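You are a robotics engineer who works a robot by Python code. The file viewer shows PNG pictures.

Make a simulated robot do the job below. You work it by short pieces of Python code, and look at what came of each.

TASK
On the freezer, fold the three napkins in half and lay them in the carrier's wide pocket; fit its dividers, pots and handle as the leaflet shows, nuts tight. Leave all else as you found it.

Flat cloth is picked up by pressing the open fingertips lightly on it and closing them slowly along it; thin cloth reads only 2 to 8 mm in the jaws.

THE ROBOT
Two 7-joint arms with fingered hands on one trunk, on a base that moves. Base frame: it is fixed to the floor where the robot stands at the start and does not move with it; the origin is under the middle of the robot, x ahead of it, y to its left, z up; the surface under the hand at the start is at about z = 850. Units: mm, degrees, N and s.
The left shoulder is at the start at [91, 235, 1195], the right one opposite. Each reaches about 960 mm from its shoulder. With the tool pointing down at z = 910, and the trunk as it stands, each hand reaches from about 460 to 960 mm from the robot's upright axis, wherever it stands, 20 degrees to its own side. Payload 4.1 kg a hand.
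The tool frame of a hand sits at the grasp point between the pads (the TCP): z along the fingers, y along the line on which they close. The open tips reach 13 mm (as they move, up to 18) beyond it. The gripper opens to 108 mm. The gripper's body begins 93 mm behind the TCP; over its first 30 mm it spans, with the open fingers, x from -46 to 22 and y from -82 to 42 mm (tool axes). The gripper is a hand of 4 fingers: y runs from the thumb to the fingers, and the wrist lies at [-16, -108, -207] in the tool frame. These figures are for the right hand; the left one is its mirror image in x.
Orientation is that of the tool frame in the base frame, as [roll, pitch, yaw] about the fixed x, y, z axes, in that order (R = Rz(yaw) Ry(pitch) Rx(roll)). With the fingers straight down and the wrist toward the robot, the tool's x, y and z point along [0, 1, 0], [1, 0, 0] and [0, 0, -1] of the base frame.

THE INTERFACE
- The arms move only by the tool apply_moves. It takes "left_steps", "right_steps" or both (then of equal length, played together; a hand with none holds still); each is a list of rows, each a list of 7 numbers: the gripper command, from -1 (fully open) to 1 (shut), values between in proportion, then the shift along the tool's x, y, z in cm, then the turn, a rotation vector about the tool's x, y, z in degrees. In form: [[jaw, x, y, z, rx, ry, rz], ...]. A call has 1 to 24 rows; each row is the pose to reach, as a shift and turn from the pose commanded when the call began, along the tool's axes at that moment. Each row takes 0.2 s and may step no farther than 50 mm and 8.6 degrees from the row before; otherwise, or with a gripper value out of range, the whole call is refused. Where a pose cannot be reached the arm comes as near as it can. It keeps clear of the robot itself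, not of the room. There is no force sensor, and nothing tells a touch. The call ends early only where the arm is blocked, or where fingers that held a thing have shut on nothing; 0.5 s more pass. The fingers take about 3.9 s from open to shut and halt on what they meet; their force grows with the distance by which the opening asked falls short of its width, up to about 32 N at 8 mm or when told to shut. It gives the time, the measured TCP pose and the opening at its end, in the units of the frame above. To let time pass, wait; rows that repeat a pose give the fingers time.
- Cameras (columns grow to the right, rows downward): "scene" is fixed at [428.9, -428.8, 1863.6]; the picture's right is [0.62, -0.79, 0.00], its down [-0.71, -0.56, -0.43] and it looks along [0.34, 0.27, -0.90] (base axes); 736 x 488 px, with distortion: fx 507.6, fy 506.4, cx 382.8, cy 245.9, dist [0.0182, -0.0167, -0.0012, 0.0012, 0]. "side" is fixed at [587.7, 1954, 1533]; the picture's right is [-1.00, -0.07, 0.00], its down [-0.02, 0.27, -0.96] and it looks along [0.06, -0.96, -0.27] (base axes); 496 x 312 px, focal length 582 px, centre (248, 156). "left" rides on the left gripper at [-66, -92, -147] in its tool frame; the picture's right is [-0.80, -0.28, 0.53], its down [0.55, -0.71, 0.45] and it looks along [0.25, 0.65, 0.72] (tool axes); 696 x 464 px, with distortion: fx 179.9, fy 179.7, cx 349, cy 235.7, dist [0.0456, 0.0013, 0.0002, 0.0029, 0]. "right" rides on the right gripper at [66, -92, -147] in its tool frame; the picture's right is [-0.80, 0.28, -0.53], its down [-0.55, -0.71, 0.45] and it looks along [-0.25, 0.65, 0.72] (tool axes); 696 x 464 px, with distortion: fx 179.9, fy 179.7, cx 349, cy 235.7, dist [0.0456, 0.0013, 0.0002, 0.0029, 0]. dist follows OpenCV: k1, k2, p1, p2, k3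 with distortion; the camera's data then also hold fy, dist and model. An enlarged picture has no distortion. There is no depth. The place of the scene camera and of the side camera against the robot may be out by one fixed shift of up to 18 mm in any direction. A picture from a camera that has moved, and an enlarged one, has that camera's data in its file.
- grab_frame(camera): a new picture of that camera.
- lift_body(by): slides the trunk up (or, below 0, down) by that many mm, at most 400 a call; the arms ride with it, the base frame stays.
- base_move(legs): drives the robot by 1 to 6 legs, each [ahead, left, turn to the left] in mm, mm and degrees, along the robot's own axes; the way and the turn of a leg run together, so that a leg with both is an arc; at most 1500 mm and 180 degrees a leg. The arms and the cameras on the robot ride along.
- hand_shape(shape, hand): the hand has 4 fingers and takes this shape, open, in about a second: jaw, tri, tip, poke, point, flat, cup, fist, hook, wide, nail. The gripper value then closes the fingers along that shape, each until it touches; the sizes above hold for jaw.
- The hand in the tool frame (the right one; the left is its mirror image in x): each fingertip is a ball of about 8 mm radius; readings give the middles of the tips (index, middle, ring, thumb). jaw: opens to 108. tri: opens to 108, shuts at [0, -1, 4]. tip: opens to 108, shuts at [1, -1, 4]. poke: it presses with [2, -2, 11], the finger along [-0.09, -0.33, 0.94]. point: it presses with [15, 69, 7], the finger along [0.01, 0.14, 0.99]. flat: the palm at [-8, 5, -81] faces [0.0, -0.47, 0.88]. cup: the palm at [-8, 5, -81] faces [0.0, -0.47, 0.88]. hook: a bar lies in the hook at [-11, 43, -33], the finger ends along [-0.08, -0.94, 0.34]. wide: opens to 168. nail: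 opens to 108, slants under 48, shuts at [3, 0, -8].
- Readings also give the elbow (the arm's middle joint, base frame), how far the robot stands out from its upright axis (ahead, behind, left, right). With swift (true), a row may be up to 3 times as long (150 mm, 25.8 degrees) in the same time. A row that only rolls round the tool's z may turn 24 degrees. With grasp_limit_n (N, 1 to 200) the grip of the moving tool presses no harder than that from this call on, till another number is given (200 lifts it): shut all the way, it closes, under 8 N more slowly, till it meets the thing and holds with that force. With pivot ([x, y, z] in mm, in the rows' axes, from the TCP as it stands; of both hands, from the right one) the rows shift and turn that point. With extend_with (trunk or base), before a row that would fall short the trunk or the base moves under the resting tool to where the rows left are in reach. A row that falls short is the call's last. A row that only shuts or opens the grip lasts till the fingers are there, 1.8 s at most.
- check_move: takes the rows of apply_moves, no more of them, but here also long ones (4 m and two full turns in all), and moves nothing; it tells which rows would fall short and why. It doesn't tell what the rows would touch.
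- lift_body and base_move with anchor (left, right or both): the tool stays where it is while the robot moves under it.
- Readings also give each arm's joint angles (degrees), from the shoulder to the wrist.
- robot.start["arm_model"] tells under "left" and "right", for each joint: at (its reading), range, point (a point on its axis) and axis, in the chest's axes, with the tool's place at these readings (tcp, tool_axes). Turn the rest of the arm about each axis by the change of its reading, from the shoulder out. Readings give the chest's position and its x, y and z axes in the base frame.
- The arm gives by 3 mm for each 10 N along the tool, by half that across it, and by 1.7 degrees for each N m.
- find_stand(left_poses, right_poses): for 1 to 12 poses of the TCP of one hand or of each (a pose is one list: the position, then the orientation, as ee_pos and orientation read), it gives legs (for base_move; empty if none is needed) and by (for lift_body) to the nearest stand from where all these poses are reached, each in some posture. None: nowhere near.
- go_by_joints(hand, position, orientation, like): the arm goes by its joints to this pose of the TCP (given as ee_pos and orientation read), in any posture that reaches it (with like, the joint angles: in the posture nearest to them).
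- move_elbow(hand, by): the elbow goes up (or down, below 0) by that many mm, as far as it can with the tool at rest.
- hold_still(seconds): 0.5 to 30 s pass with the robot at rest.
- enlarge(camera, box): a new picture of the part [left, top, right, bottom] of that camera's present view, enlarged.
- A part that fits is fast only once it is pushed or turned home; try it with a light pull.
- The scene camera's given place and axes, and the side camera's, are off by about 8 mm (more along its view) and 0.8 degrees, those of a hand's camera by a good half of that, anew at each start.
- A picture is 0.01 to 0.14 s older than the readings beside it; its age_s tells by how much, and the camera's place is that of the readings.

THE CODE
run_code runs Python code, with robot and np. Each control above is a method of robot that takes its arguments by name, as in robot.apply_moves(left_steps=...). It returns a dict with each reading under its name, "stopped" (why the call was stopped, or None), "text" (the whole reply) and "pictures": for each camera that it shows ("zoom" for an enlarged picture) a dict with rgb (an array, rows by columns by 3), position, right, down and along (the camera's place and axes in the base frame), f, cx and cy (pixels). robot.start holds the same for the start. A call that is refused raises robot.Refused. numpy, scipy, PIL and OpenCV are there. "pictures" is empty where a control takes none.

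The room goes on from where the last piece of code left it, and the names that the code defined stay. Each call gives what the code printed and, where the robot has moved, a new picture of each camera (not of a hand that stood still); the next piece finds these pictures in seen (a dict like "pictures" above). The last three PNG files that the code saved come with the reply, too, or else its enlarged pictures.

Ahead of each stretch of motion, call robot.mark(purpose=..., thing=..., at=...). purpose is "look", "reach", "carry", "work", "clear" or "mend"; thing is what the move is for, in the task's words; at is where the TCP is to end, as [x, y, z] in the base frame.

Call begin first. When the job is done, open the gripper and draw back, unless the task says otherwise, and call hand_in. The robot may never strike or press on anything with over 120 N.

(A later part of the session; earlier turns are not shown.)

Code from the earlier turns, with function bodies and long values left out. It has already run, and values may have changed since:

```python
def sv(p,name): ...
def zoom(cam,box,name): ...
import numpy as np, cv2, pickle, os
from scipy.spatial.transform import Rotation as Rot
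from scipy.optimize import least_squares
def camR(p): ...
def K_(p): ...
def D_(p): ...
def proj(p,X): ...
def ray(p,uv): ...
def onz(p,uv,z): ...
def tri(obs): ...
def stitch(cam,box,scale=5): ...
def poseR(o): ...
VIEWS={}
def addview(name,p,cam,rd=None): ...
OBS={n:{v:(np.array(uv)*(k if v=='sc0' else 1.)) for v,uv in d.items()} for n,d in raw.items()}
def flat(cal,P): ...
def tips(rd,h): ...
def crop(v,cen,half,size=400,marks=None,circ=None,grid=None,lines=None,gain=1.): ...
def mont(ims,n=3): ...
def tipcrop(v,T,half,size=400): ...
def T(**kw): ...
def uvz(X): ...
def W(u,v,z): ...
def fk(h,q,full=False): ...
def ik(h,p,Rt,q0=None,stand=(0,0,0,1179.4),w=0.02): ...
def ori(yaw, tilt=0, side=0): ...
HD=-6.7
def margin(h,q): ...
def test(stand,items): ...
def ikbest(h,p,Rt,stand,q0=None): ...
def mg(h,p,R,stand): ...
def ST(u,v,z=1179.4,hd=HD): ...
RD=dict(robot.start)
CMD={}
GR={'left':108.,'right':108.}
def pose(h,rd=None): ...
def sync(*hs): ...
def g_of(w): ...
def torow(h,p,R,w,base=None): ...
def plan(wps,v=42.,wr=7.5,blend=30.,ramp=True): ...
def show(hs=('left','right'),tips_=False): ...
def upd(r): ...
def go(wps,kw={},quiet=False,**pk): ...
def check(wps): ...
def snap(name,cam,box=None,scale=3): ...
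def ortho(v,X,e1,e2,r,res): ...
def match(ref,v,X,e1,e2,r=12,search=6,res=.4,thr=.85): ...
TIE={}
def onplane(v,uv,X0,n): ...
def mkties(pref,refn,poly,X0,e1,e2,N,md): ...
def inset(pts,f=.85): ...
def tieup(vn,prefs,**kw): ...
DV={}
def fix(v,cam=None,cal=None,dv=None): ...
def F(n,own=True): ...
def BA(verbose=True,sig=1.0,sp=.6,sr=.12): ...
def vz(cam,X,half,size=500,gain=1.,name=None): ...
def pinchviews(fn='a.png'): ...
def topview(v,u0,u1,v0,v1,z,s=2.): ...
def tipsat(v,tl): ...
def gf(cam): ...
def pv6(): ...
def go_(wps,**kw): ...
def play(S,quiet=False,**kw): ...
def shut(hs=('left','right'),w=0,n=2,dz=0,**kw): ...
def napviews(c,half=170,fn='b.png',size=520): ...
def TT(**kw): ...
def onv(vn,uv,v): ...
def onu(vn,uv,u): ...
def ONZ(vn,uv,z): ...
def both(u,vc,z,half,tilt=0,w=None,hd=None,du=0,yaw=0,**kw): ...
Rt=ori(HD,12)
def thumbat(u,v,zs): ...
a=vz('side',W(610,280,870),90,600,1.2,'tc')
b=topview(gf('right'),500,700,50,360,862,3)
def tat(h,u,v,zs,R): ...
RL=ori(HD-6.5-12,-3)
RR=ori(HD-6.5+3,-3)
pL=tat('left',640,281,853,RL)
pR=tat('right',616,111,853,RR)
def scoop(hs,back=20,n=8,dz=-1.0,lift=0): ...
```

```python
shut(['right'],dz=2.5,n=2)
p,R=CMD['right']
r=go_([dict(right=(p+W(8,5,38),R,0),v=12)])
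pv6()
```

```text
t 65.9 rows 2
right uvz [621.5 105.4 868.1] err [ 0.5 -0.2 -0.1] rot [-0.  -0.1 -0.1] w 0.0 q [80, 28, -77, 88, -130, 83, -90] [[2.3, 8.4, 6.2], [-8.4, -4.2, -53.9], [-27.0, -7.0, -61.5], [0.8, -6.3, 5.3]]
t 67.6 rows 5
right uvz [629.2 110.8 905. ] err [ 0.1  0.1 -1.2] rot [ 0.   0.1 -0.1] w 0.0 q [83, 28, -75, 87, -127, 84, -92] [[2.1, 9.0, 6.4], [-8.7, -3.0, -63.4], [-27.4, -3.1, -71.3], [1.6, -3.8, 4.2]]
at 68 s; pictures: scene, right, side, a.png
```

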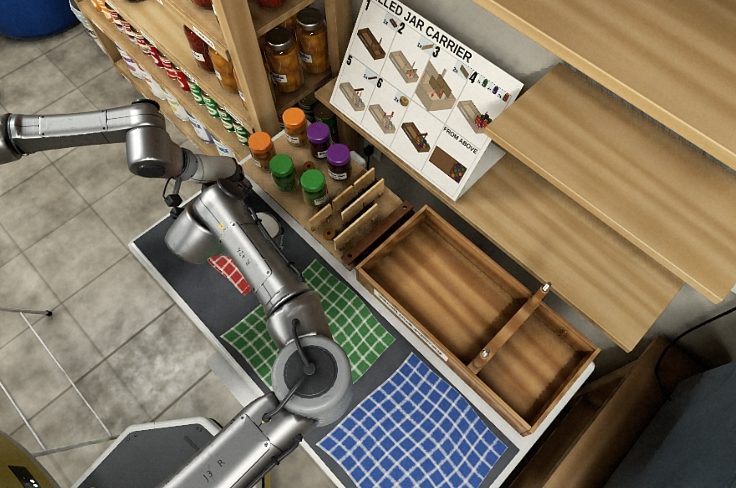

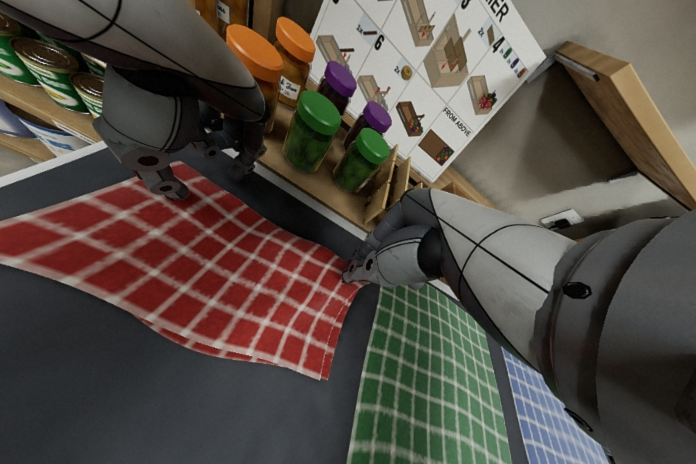

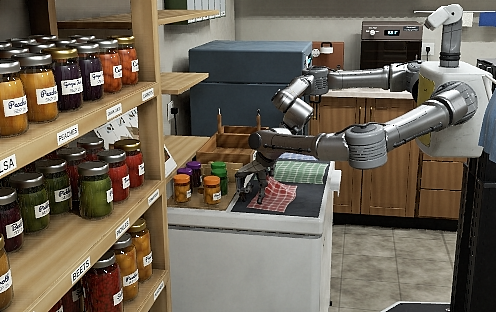

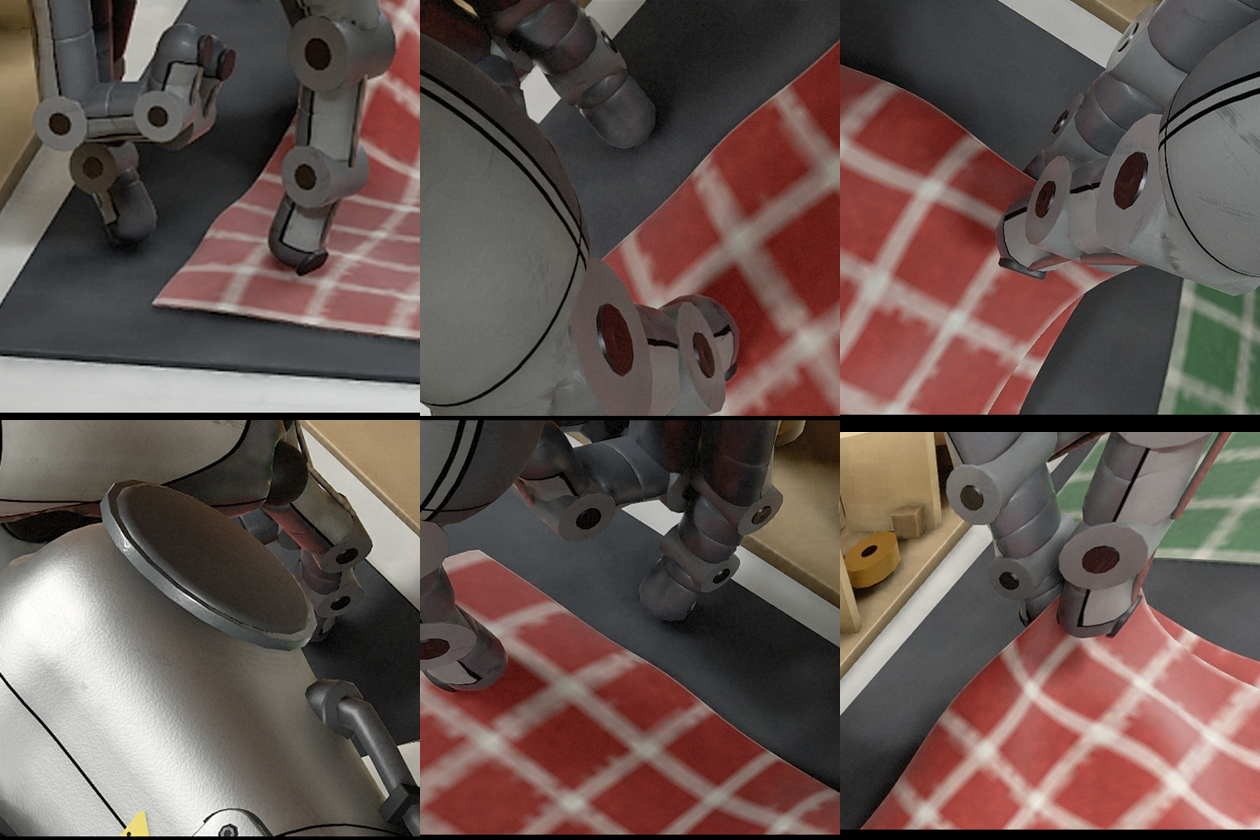

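```python
p,R=CMD['left']; y=R[:,1]*[1,1,0]
r=go_([dict(left=(p-y*7+[0,0,-.3],R,40),v=4)])
pl=pose('left')[0]
sv(np.hstack([vz('side',pl,60,420,1.3)['rgb'],vz('right',pl+[0,-15,0],60,420,1.5)['rgb']]),'a.png')
```

```text
t 68.7 rows 3
left uvz [660.  278.9 868. ] err [ 0.9 -1.   1.1] rot [-0.3 -0.6  0. ] w 44.5 q [62, 58, -64, 86, -109, 51, -161] [[0.0, 31.5, 5.1], [8.5, -4.1, -51.1], [26.5, -7.4, -60.2], [2.1, -28.0, 2.0]]
at 69 s; pictures: scene, left, side, a.png
```

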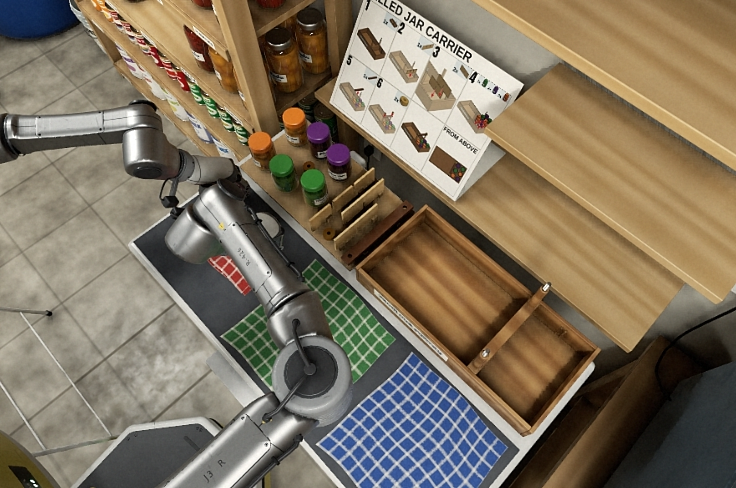

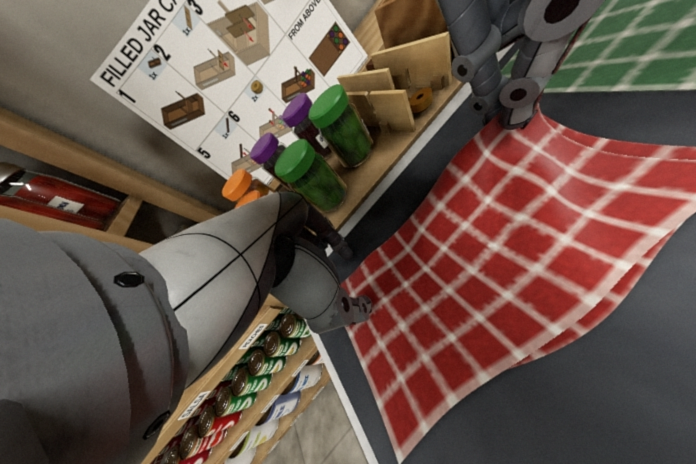

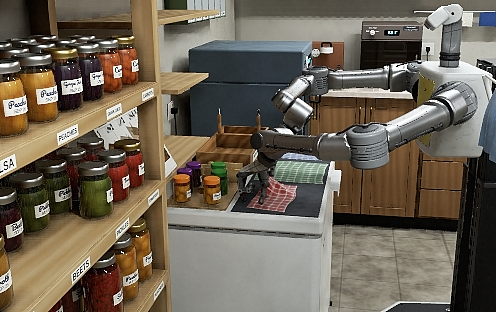

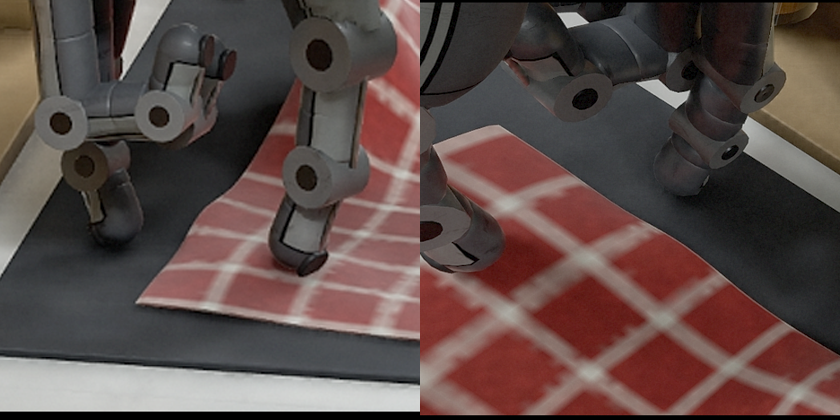

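```python
RL5=ori(HD-18.5,5); p=CMD['left'][0].copy(); p[2]=868.3
r=go_([dict(left=(p+y*4+[0,0,3],ori(HD-18.5,3),40),v=5,b=0),dict(left=(p+y*4,RL5,40),v=4,b=0),dict(left=(p-y*4,RL5,40),v=4)])
pl=pose('left')[0]
sv(np.hstack([vz('side',pl,60,420,1.3)['rgb'],vz('right',pl+[0,-15,0],60,420,1.5)['rgb']]),'a.png')
```

```text
t 70.2 rows 5
left uvz [655.8 280.9 869.1] err [ 0.6 -0.2  0.8] rot [-0.1 -0.1 -0.2] w 38.4 q [58, 61, -62, 92, -115, 44, -156] [[-0.1, 29.0, 4.1], [8.5, -4.1, -51.1], [26.5, -7.4, -60.2], [1.5, -25.3, 2.8]]
at 70 s; pictures: scene, left, side, a.png
```

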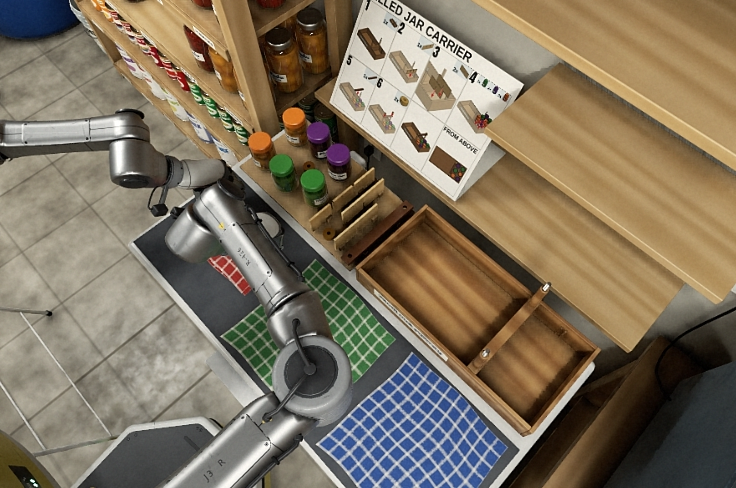

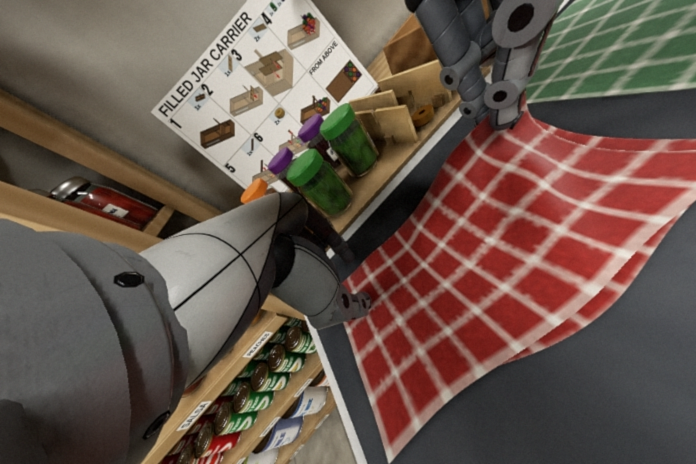

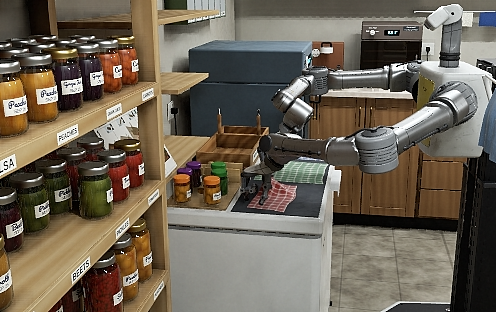

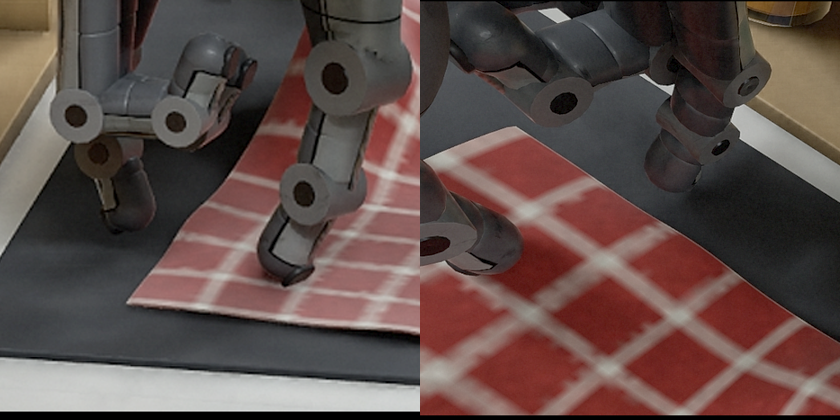

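```python
p,R=CMD['left']
r=go_([dict(left=(p-y*9+[0,0,-.4],R,40),v=4)])
pl=pose('left')[0]
sv(np.hstack([vz('side',pl,60,420,1.3)['rgb'],vz('right',pl+[0,-15,0],60,420,1.5)['rgb']]),'a.png')
```

```text
t 71.5 rows 4
left uvz [647.7 283.7 869.3] err [ 1.  -0.3  1.4] rot [-0.1 -0.1 -0.2] w 41.4 q [58, 62, -62, 93, -116, 44, -156] [[-0.1, 29.0, 4.1], [8.5, -4.1, -51.1], [26.5, -7.4, -60.2], [1.9, -28.4, 2.4]]
at 72 s; pictures: scene, left, side, a.png
```

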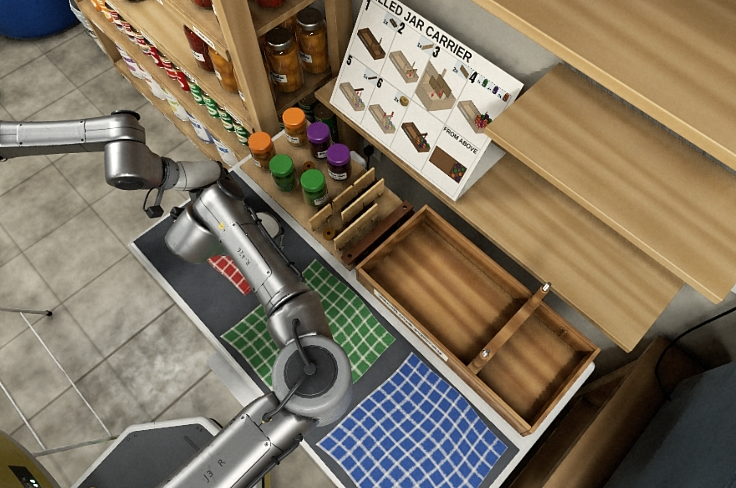

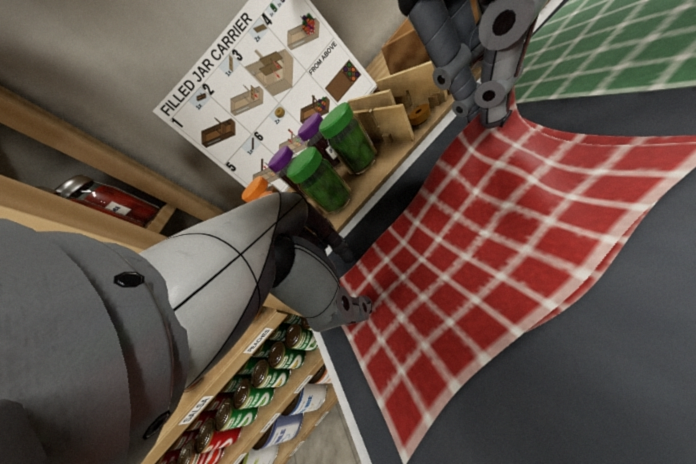

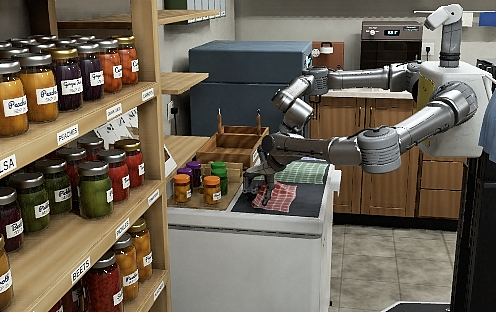

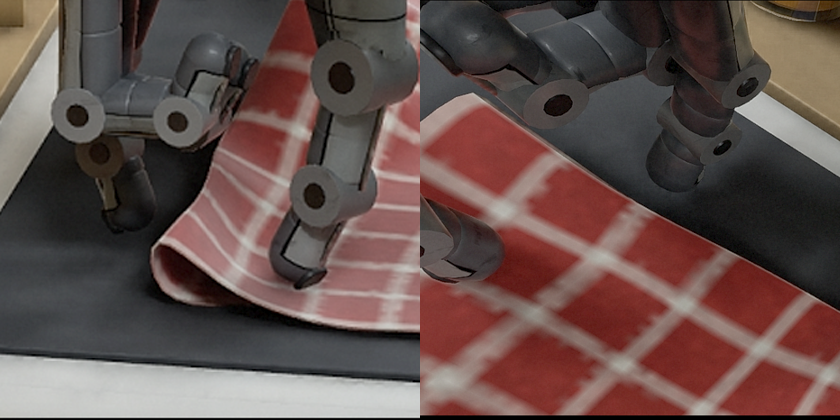

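```python
p,R=CMD['left']; CMD['left']=(p,R)
scoop(['left'],back=8,n=8,dz=1.0,lift=1.5)
shut(['left'],n=1)
pl=pose('left')[0]
sv(np.hstack([vz('side',pl,60,420,1.3)['rgb'],vz('right',pl+[0,-15,0],60,420,1.5)['rgb']]),'a.png')
```

```text
t 74.1 rows 8
left uvz [639.1 286.5 869.2] err [ 0.  -0.  -1.2] rot [-0.2 -0.  -0.1] w 0.0 q [57, 63, -62, 95, -116, 44, -155] [[-0.8, 8.3, 5.1], [8.5, -4.1, -51.1], [26.5, -7.4, -60.2], [-1.2, -9.2, 3.8]]
t 74.8 rows 1
left uvz [639.1 286.8 869. ] err [-0.   0.3 -1.4] rot [-0.1 -0.1 -0.1] w 0.0 q [57, 63, -62, 95, -116, 44, -155] [[-2.2, 5.5, 4.5], [9.0, -4.0, -57.1], [27.3, -8.1, -66.2], [-0.9, -7.2, 3.2]]
at 75 s; pictures: scene, left, side, a.png
```

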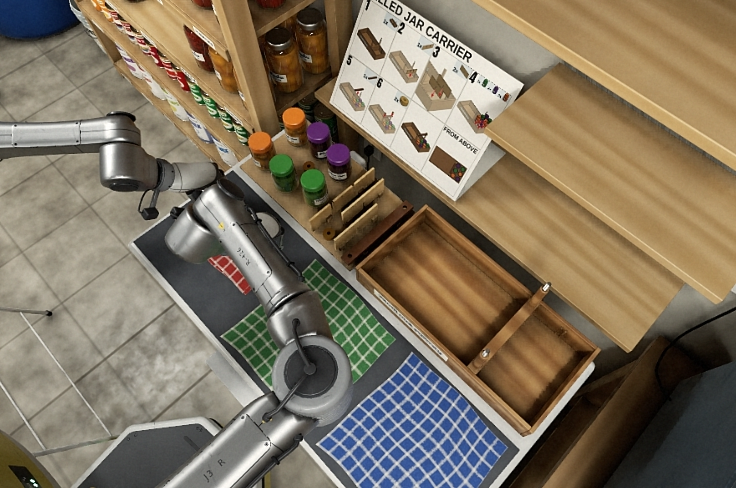

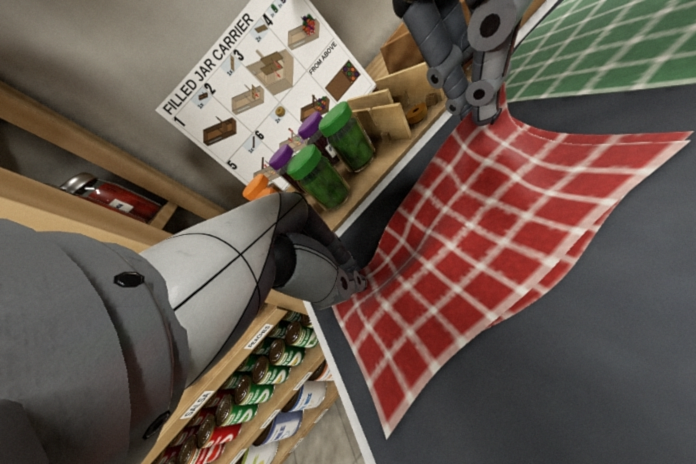

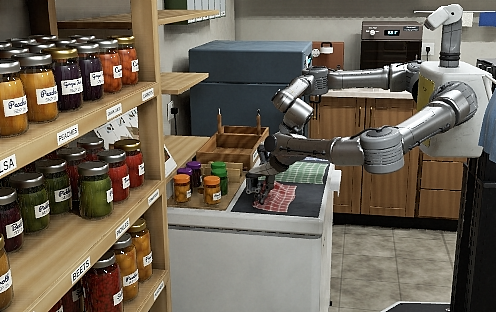

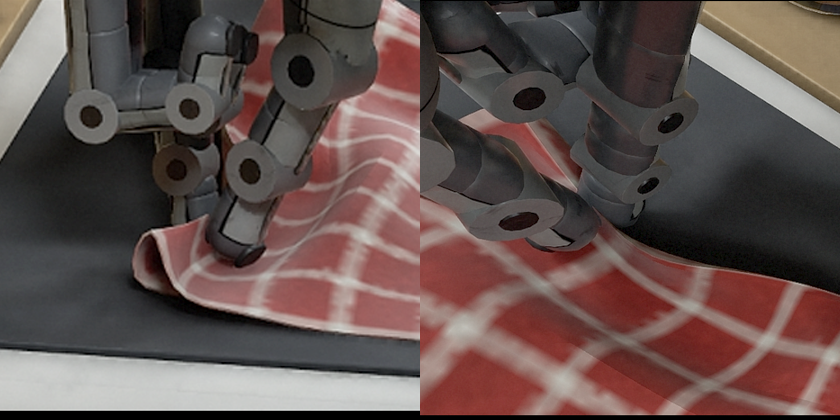

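```python
robot.mark(purpose='carry',thing='red napkin',at=W(820,-112,890).tolist())
pl,pr=CMD['left'][0],CMD['right'][0]; print(np.linalg.norm(pl-pr))
def pair(u,vc,z,tilt,w=0,half=90,yl=-12,yr=3,hd=None,**kw):
    hd=HD if hd is None else hd
    return dict(left=(W(u,vc+half,z),ori(hd+yl,tilt),w),right=(W(u,vc-half,z),ori(hd+yr,tilt),w),**kw)
r=go_([dict(left=(W(636,287,915),CMD['left'][1],0),right=(W(630,109,925),CMD['right'][1],0),v=16,b=15),pair(625,185,1000,4,v=28),pair(680,100,1060,8,v=36),pair(740,0,1062,10,v=36)])
napviews(W(740,0,1000),150)
```

```text
179.76673701851612
t 79.0 rows 14
left uvz [ 739.    90.3 1059.8] err [-1.   0.3 -2.2] rot [ 0.3 -0.2  0.2] w 0.0 q [84, 40, -60, 82, -122, 66, -137] [[-0.4, 5.8, 5.6], [9.2, -2.4, -62.4], [27.0, -4.1, -70.9], [-0.9, -7.2, 3.2]]
right uvz [ 739.8  -89.5 1060.5] err [-0.2  0.5 -1.5] rot [ 0.1 -0.1 -0.1] w 0.0 q [86, 60, -69, 95, -122, 70, -116] [[2.1, 9.0, 6.4], [-8.7, -3.0, -63.4], [-27.4, -3.1, -71.3], [2.2, -3.8, 3.7]]
at 80 s; pictures: scene, right, left, side, b.png
```

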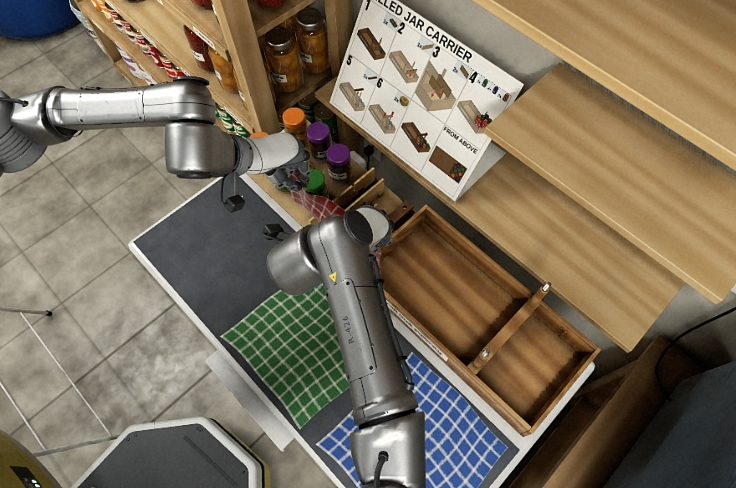

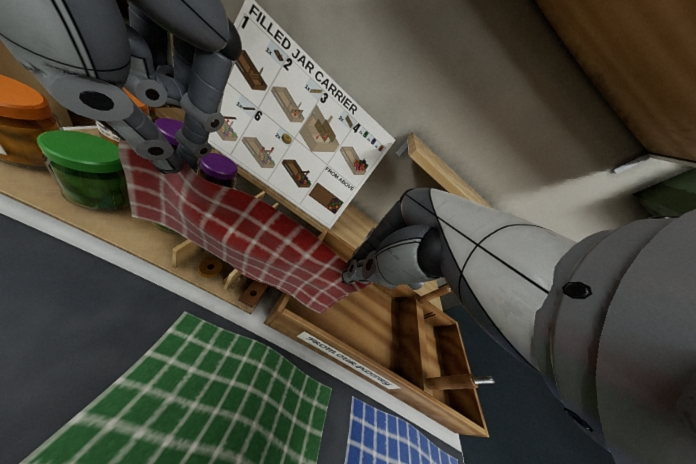

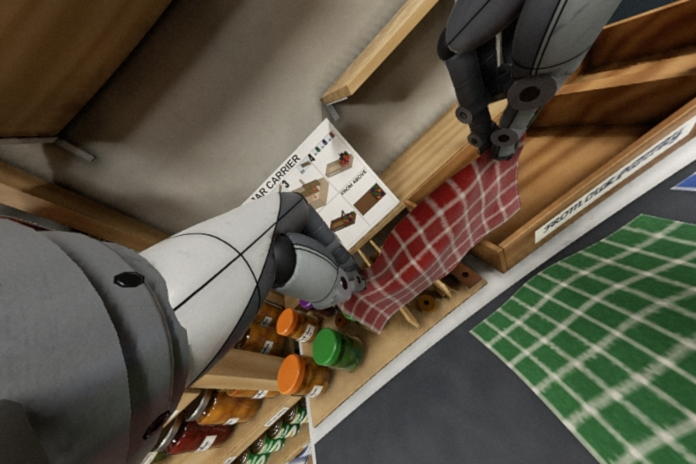

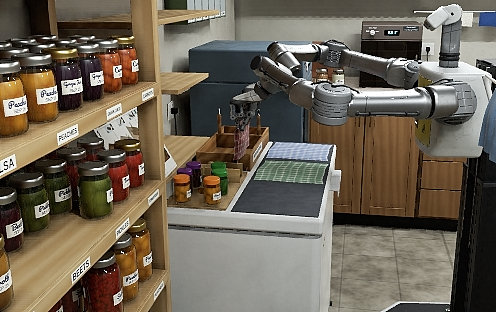

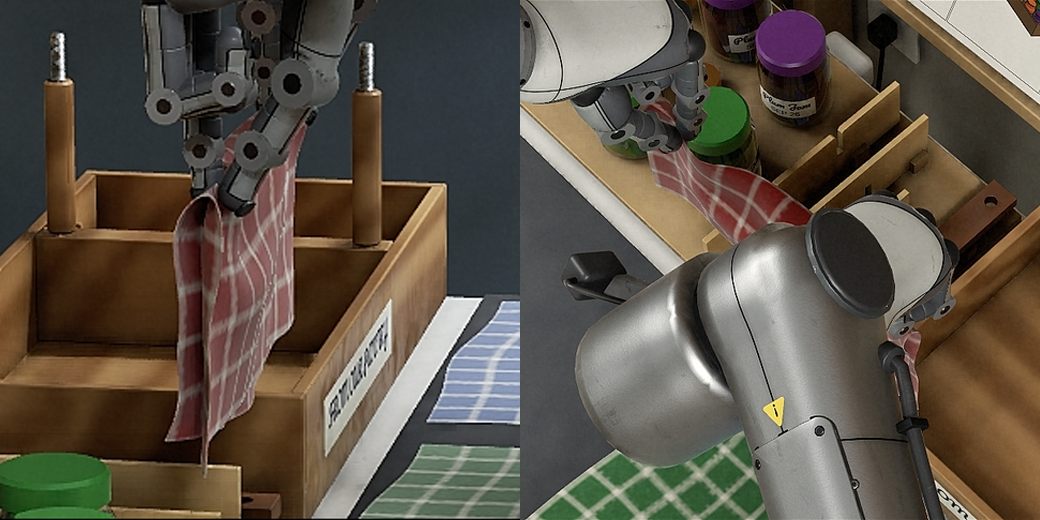

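```python
snap('r2','right',[100,20,560,464],3); snap('l2','left',[220,80,696,464],3)
print({vn:tieup(vn,('lf','ng','nb','lab')) for vn in('r2','l2')})
P=BA()
def base_to(u,v,hd=0.,**kw):
    x,y,h=RD['robot x, y, heading']; d=W(u,v,0)[:2]-[x,y]; c,s=np.cos(np.radians(h)),np.sin(np.radians(h))
    old={hh:pose(hh) for hh in('left','right')}
    r=upd(robot.base_move(legs=[[c*d[0]+s*d[1],-s*d[0]+c*d[1],hd-h]],**kw))
    if r['stopped']: print('STOPPED',r['stopped'])
    x2,y2,h2=RD['robot x, y, heading']; D=Rot.from_euler('z',h2-h,degrees=True).as_matrix()
    for hh in('left','right'):
        if kw.get('anchor') in(hh,'both'): sync(hh); continue
        CMD[hh]=(D@(CMD[hh][0]-[x,y,0])+[x2,y2,0],D@CMD[hh][1])
    print('t',RD['t'],'base',uvz([x2,y2,0])[:2],h2); show()
    return r
r=base_to(30,-200)
sv(np.zeros((8,8,3),np.uint8),'n1.png')
```

```text
{'r2': 30, 'l2': 20}
scene [-1.02, 5.41, -1.18, 0.32, 0.72, -0.36] +- [2.01, 2.21, 2.04, 0.09, 0.08, 0.09]
side [10.85, 11.67, 1.14, -0.71, -0.3, 0.3] +- [4.05, 2.18, 4.21, 0.04, 0.1, 0.08]
left [-0.55, -4.0, 0.19, 0.15, 0.18, 0.71] +- [1.8, 1.58, 1.6, 0.1, 0.11, 0.11]
right [-3.9, 0.24, -2.95, -0.07, -0.08, 0.01] +- [1.55, 1.68, 1.65, 0.11, 0.1, 0.1]
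cloth z 851.2 +- 1.9
sc0 71 med 0.17 >3: 0 
sd0 58 med 0.23 >3: 0 
r0 69 med 0.15 >3: 0 [-0.0, 0.01, -0.06, -0.0, 0.02, 0.03]
l0 68 med 0.12 >3: 0 [-0.11, -0.25, 0.05, 0.0, 0.02, -0.03]
r1 30 med 0.12 >3: 0 [0.27, 0.13, -0.14, -0.04, -0.01, -0.0]
l1 15 med 0.10 >3: 0 [0.08, -0.07, 0.13, 0.0, 0.02, -0.04]
sd1 28 med 0.14 >3: 0 
r2 30 med 0.12 >3: 0 [-0.42, 0.02, 0.13, 0.03, -0.0, -0.02]
l2 20 med 0.15 >3: 0 [0.24, 0.16, -0.06, 0.03, -0.02, 0.01]
t 81.9 base [  34.8 -202.9] 0.2
left uvz [ 768.4 -107.6 1059.8] err [-4.8  1.3 -2.2] rot [-0.1  0.   0.2] w 0.0 q [84, 40, -60, 82, -121, 66, -137] 
right uvz [ 770.3 -287.9 1060.2] err [-3.5  1.  -1.8] rot [ 0.2  0.  -0. ] w 0.0 q [86, 60, -69, 95, -122, 70, -116]
at 82 s; pictures: scene, right, left, side, n1.png
```

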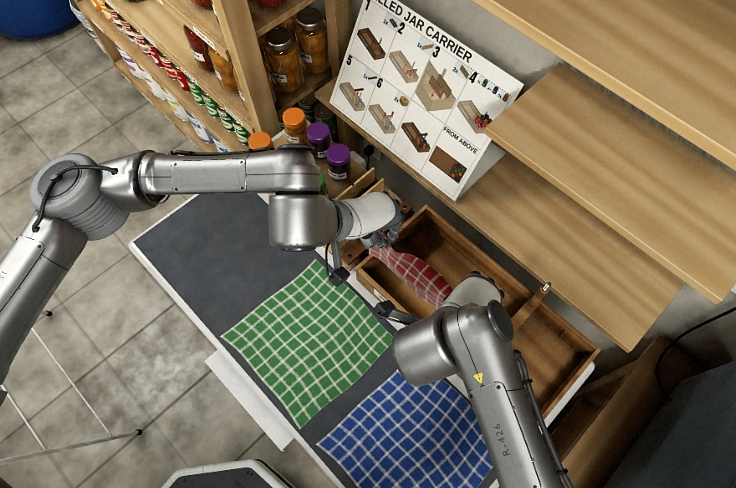

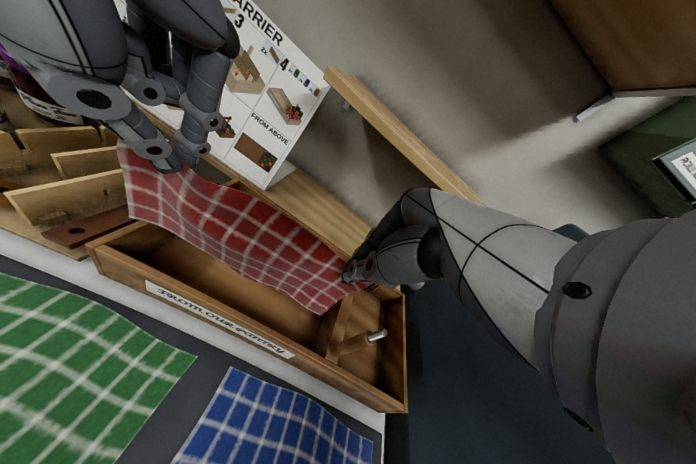

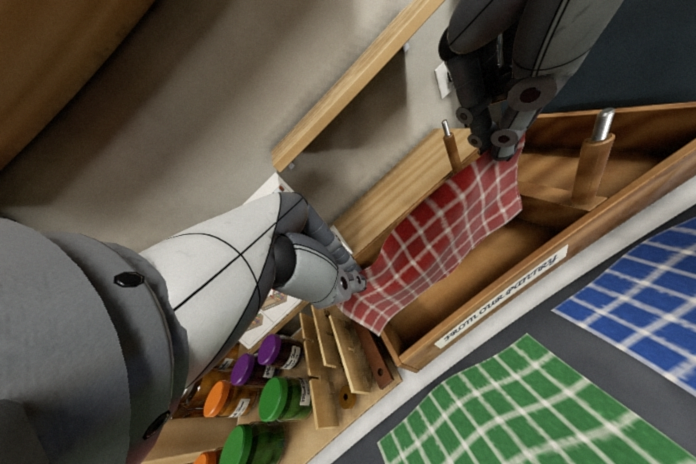

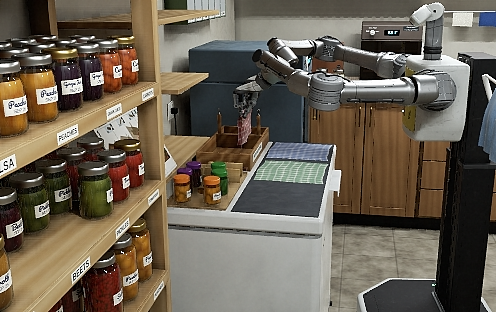

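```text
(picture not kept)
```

```python
def locate(vn,prefs=('lf','ng','nb','lab'),keep=False,quiet=False,**kw):
    uv=[];X=[]
    for n,(refn,_,a,b) in TIE.items():
        if n.split('_')[0] in prefs and n in P:
            x=onplane(F(refn),OBS[n][refn],P[n],np.cross(a,b))[0]
            m=match(F(refn),F(vn),x,a,b,**kw)
            if m is not None:
                uv.append(m);X.append(P[n])
                if keep: OBS[n][vn]=m
    if len(X)<4: print(vn,'only',len(X)); return None
    uv=np.array(uv);X=np.array(X)
    s=least_squares(lambda d:np.r_[(proj(fix(VIEWS[vn],dv=d),X)-uv).ravel()/.5,d[:3]/2,d[3:]/.2],np.zeros(6),loss='soft_l1')
    DV[vn]=s.x
    if not quiet: print(vn,len(X),'shift uvz',uvz(s.x[:3]),'rot',np.round(uvz(s.x[3:]),2).tolist(),'res %.2f'%np.median(abs(s.fun[:-6])*.5))
    return s.x
sync()
snap('r3','right',[0,20,460,464],3); snap('l3','left',[240,80,696,464],3)
locate('r3');locate('l3')
def seg3(v,pts): return proj(v,[W(*p) for p in pts])
CAR=dict(u0=732,u1=944,v0=-64,v1=-511,t=8,zt=917,zf=856,zb=848,m0=-351,m1=-373)
def carlines(c):
    u0,u1,v0,v1,t,zt,zf=[c[a] for a in('u0','u1','v0','v1','t','zt','zf')]
    rect=lambda a,b,c_,d,z:[(a,c_,z),(b,c_,z),(b,d,z),(a,d,z),(a,c_,z)]
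    return [rect(u0,u1,v0,v1,zt),rect(u0+t,u1-t,v0-t,c['m0'],zt),rect(u0+t,u1-t,c['m1'],v1+t,zt),rect(u0+t,u1-t,v0-t,c['m0'],zf),rect(u0+t,u1-t,c['m1'],v1+t,zf)]
def over(vn,L,cen,half,size=700,**kw):
    v=F(vn); c=proj(v,W(*cen))[0]; hp=half*v['f']/((W(*cen)-v['position'])@v['along'])
    return crop(v,c,hp,size,lines=[seg3(v,l) for l in L],**kw)
sv(np.hstack([over('sc0',carlines(CAR),(840,-150,900),150,800),over('sc0',carlines(CAR),(840,-420,900),150,800)]),'a.png')
```

```text
r3 21 shift uvz [0.3 0.1 0.5] rot [-0.0, 0.03, -0.07] res 0.07
l3 11 shift uvz [1.  0.2 0.1] rot [0.01, 0.04, -0.04] res 0.10
at 82 s; pictures: a.png
```

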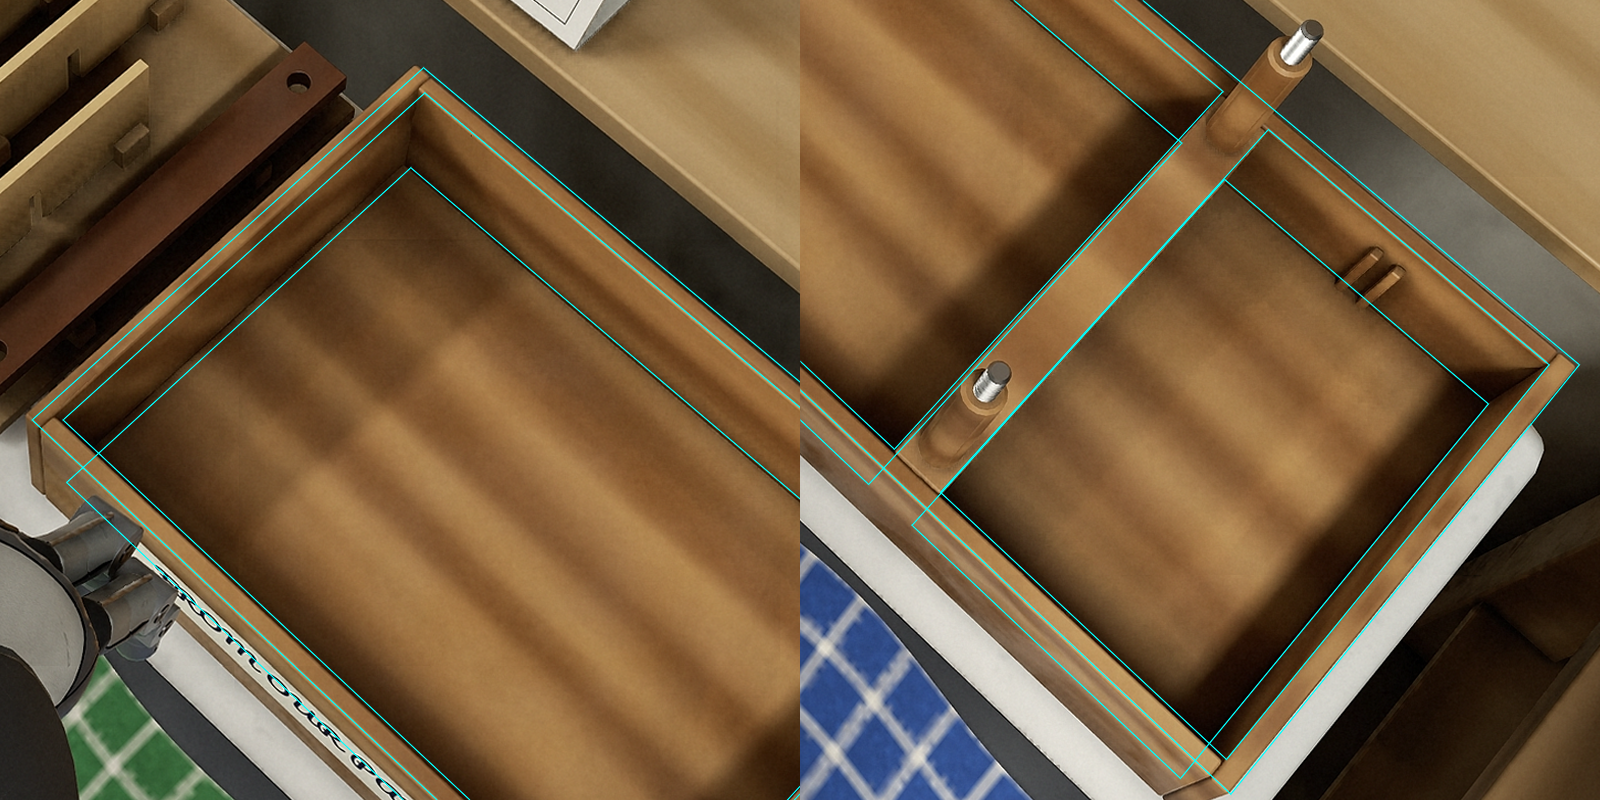

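```python
CAR.update(v0=-62.5,v1=-510)
robot.mark(purpose='carry',thing='red napkin',at=W(878,-110,880).tolist())
r=go_([pair(768,-200,990,2,yr=0,v=26,b=15),pair(878,-200,880,-10,yr=0,v=22)])
napviews(W(830,-200,880),150)
```

```text
t 85.3 rows 11
left uvz [ 854.  -109.9  902.1] err [-24.    0.1  22.1] rot [-0.7 -2.7  0.1] w 0.0 q [86, 18, -81, 28, -90, 53, -170] [[-1.6, 6.5, 4.8], [9.2, -2.4, -62.4], [27.0, -4.1, -70.9], [-1.3, -6.7, 3.6]]
right uvz [ 871.1 -290.1  886.9] err [-6.9 -0.1  6.9] rot [ 0.1 -1.1 -0.1] w 0.0 q [77, 38, -70, 47, -109, 62, -144] [[0.6, 9.2, 5.7], [-8.7, -3.0, -63.4], [-27.4, -3.1, -71.3], [1.4, -2.1, 4.1]]
at 85 s; pictures: scene, right, left, side, b.png
```

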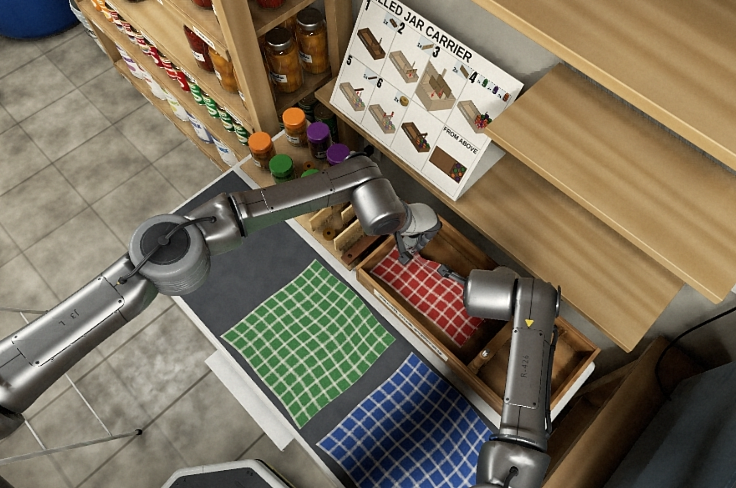

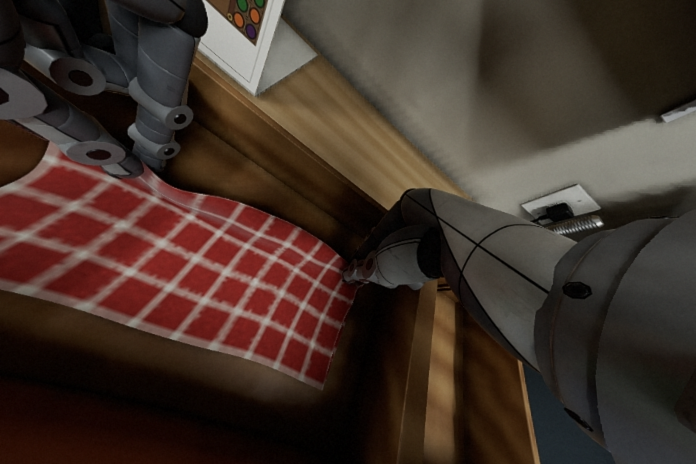

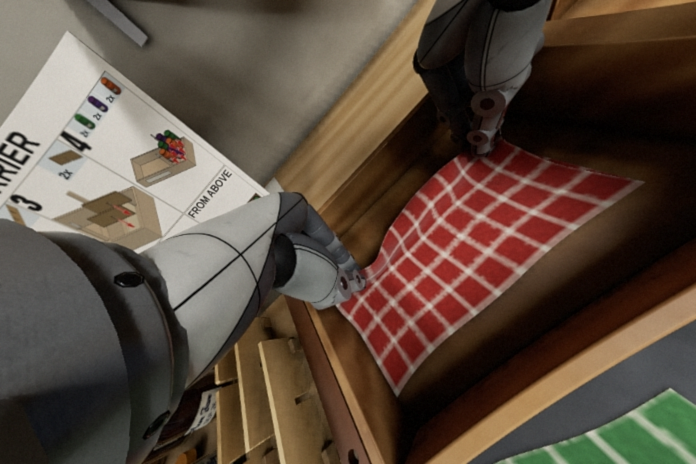

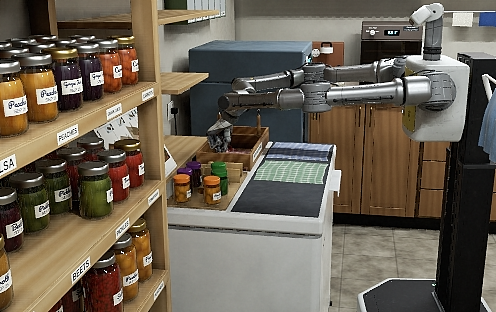

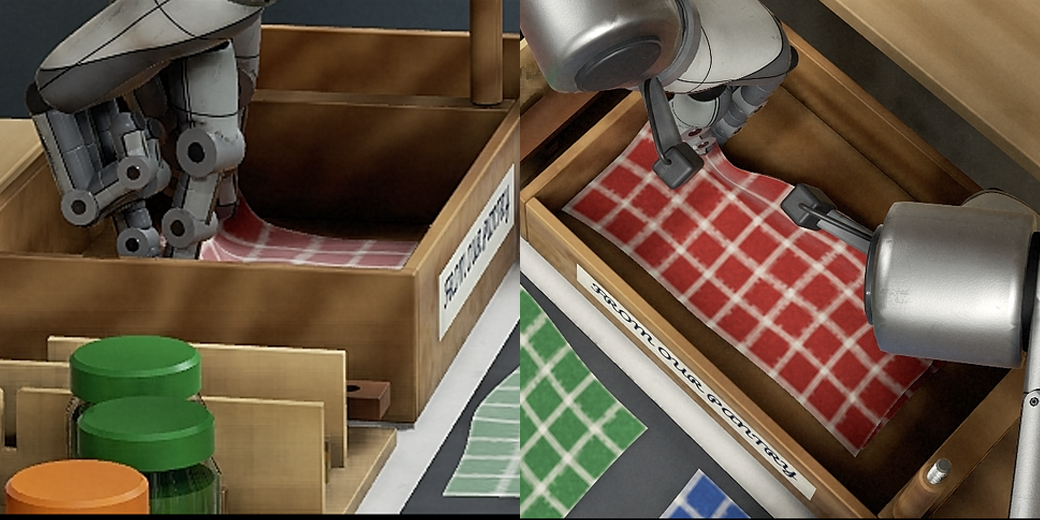

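```python
print(r['text'][-700:]); print(r['stopped'])
sync()
def chk(wps,**pk):
    hs=[h for h in('left','right') if any(h in w for w in wps)]
    rows={h+'_steps':[] for h in hs}; last={h:(CMD[h][0],CMD[h][1],GR[h]) for h in hs}
    for w in wps:
        for h in hs:
            b=w.get(h,last[h]); last[h]=tuple(last[h][i] if b[i] is None else b[i] for i in range(3)); rows[h+'_steps'].append(torow(h,*last[h]))
    t=robot.check_move(**rows)['text']; ok=t.startswith('every row')
    if not ok: print('\n'.join(l for l in t.split('\n') if 'fingertips at' not in l))
    return ok
print(chk([pair(878,-200,880,0,yl=-5,yr=0),pair(882,-200,890,0,yl=-5,yr=0,w=24)]))
```

```text
2.0 degrees)
right_ee_pos: [831.3, -389.7, 886.9]
right_orientation: [-171.1, -0.1, 83.2]
right_width: 0.0
right_shape: tip
right_fingertips: [[0.6, 9.2, 5.7], [-8.7, -3.0, -63.4], [-27.4, -3.1, -71.3], [1.4, -2.1, 4.1]]
right_joint angles: [77.3, 37.6, -70.5, 46.8, -109.2, 61.5, -144.5]
right_elbow: [462.0, -558.0, 1158.0]
left joints allow a turn about the tool's z of: [0.0, -40.0]
right joints allow a turn about the tool's z of: [50.0, -10.0]
trunk travel left (down, up): [-686.0, 254.0]
robot x, y, heading: [10.8, -205.5, 0.2]
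stands out: [890.0, 290.0, 310.0, 420.0]
chest position: [13.1, -204.8, 1178.3]
chest axes: [[1.0, 0.005, -0.0058], [-0.005, 1.0, 0.0007], [0.0058, -0.0007, 1.0]]
None
True
at 85 s; pictures: scene, side
```

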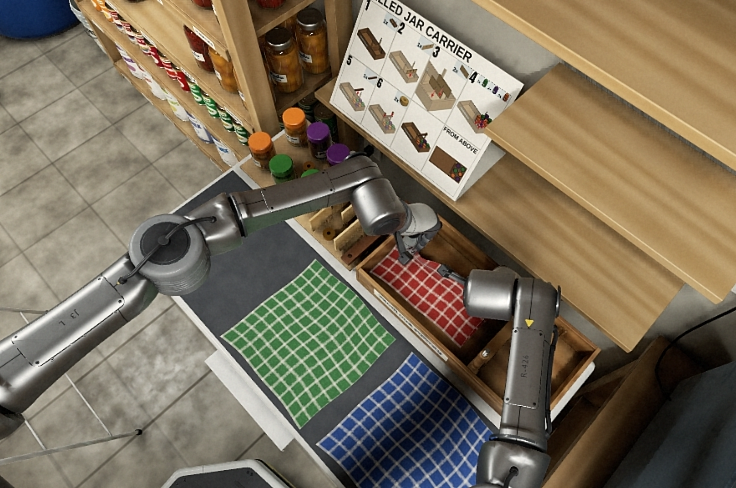

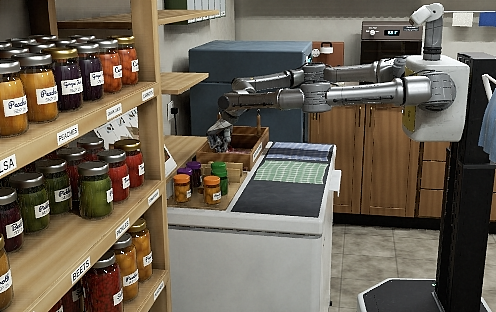

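```python
print(r['text'][:620])
t=robot.check_move(left_steps=[[1,0,0,0,0,0,0]],right_steps=[[1,0,0,0,0,0,0]])['text']; print(t); print(tips(RD,'left')[0],tips(RD,'right')[0])
```

```text
t: 85.3
left_ee_pos: [835.3, -208.8, 902.1]
left_orientation: [-172.8, 0.1, 71.4]
left_width: 0.0
left_shape: tip
left_fingertips: [[-1.6, 6.5, 4.8], [9.2, -2.4, -62.4], [27.0, -4.1, -70.9], [-1.3, -6.7, 3.6]]
left_joint angles: [86.1, 17.5, -80.9, 28.5, -89.6, 53.1, -170.0]
left_elbow: [479.0, 10.0, 1169.0]
left hand out of reach, approached as far as the arm can: row 10 (row 10: joint 7 at its end (1 is at the shoulder); short by 23.0 mm and 2.0 degrees)
right_ee_pos: [831.3, -389.7, 886.9]
right_orientation: [-171.1, -0.1, 83.2]
right_width: 0.0
right_shape: tip
right_fingertips: [[0.6, 9.2, 5.7], [-8.7, -3.0,
every row is in reach
left fingertips at the last pose, as now bent (base frame): [[841.0, -213.0, 897.0], [844.0, -203.0, 966.0], [849.0, -185.0, 974.0], [829.0, -208.0, 901.0]]
right fingertips at the last pose, as now bent (base frame): [[840.0, -390.0, 880.0], [837.0, -400.0, 950.0], [835.0, -418.0, 958.0], [829.0, -388.0, 884.0]]
[ 840.3 -212.2  896.5] [ 839.5 -390.1  879.8]
at 85 s; pictures: scene, side
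```

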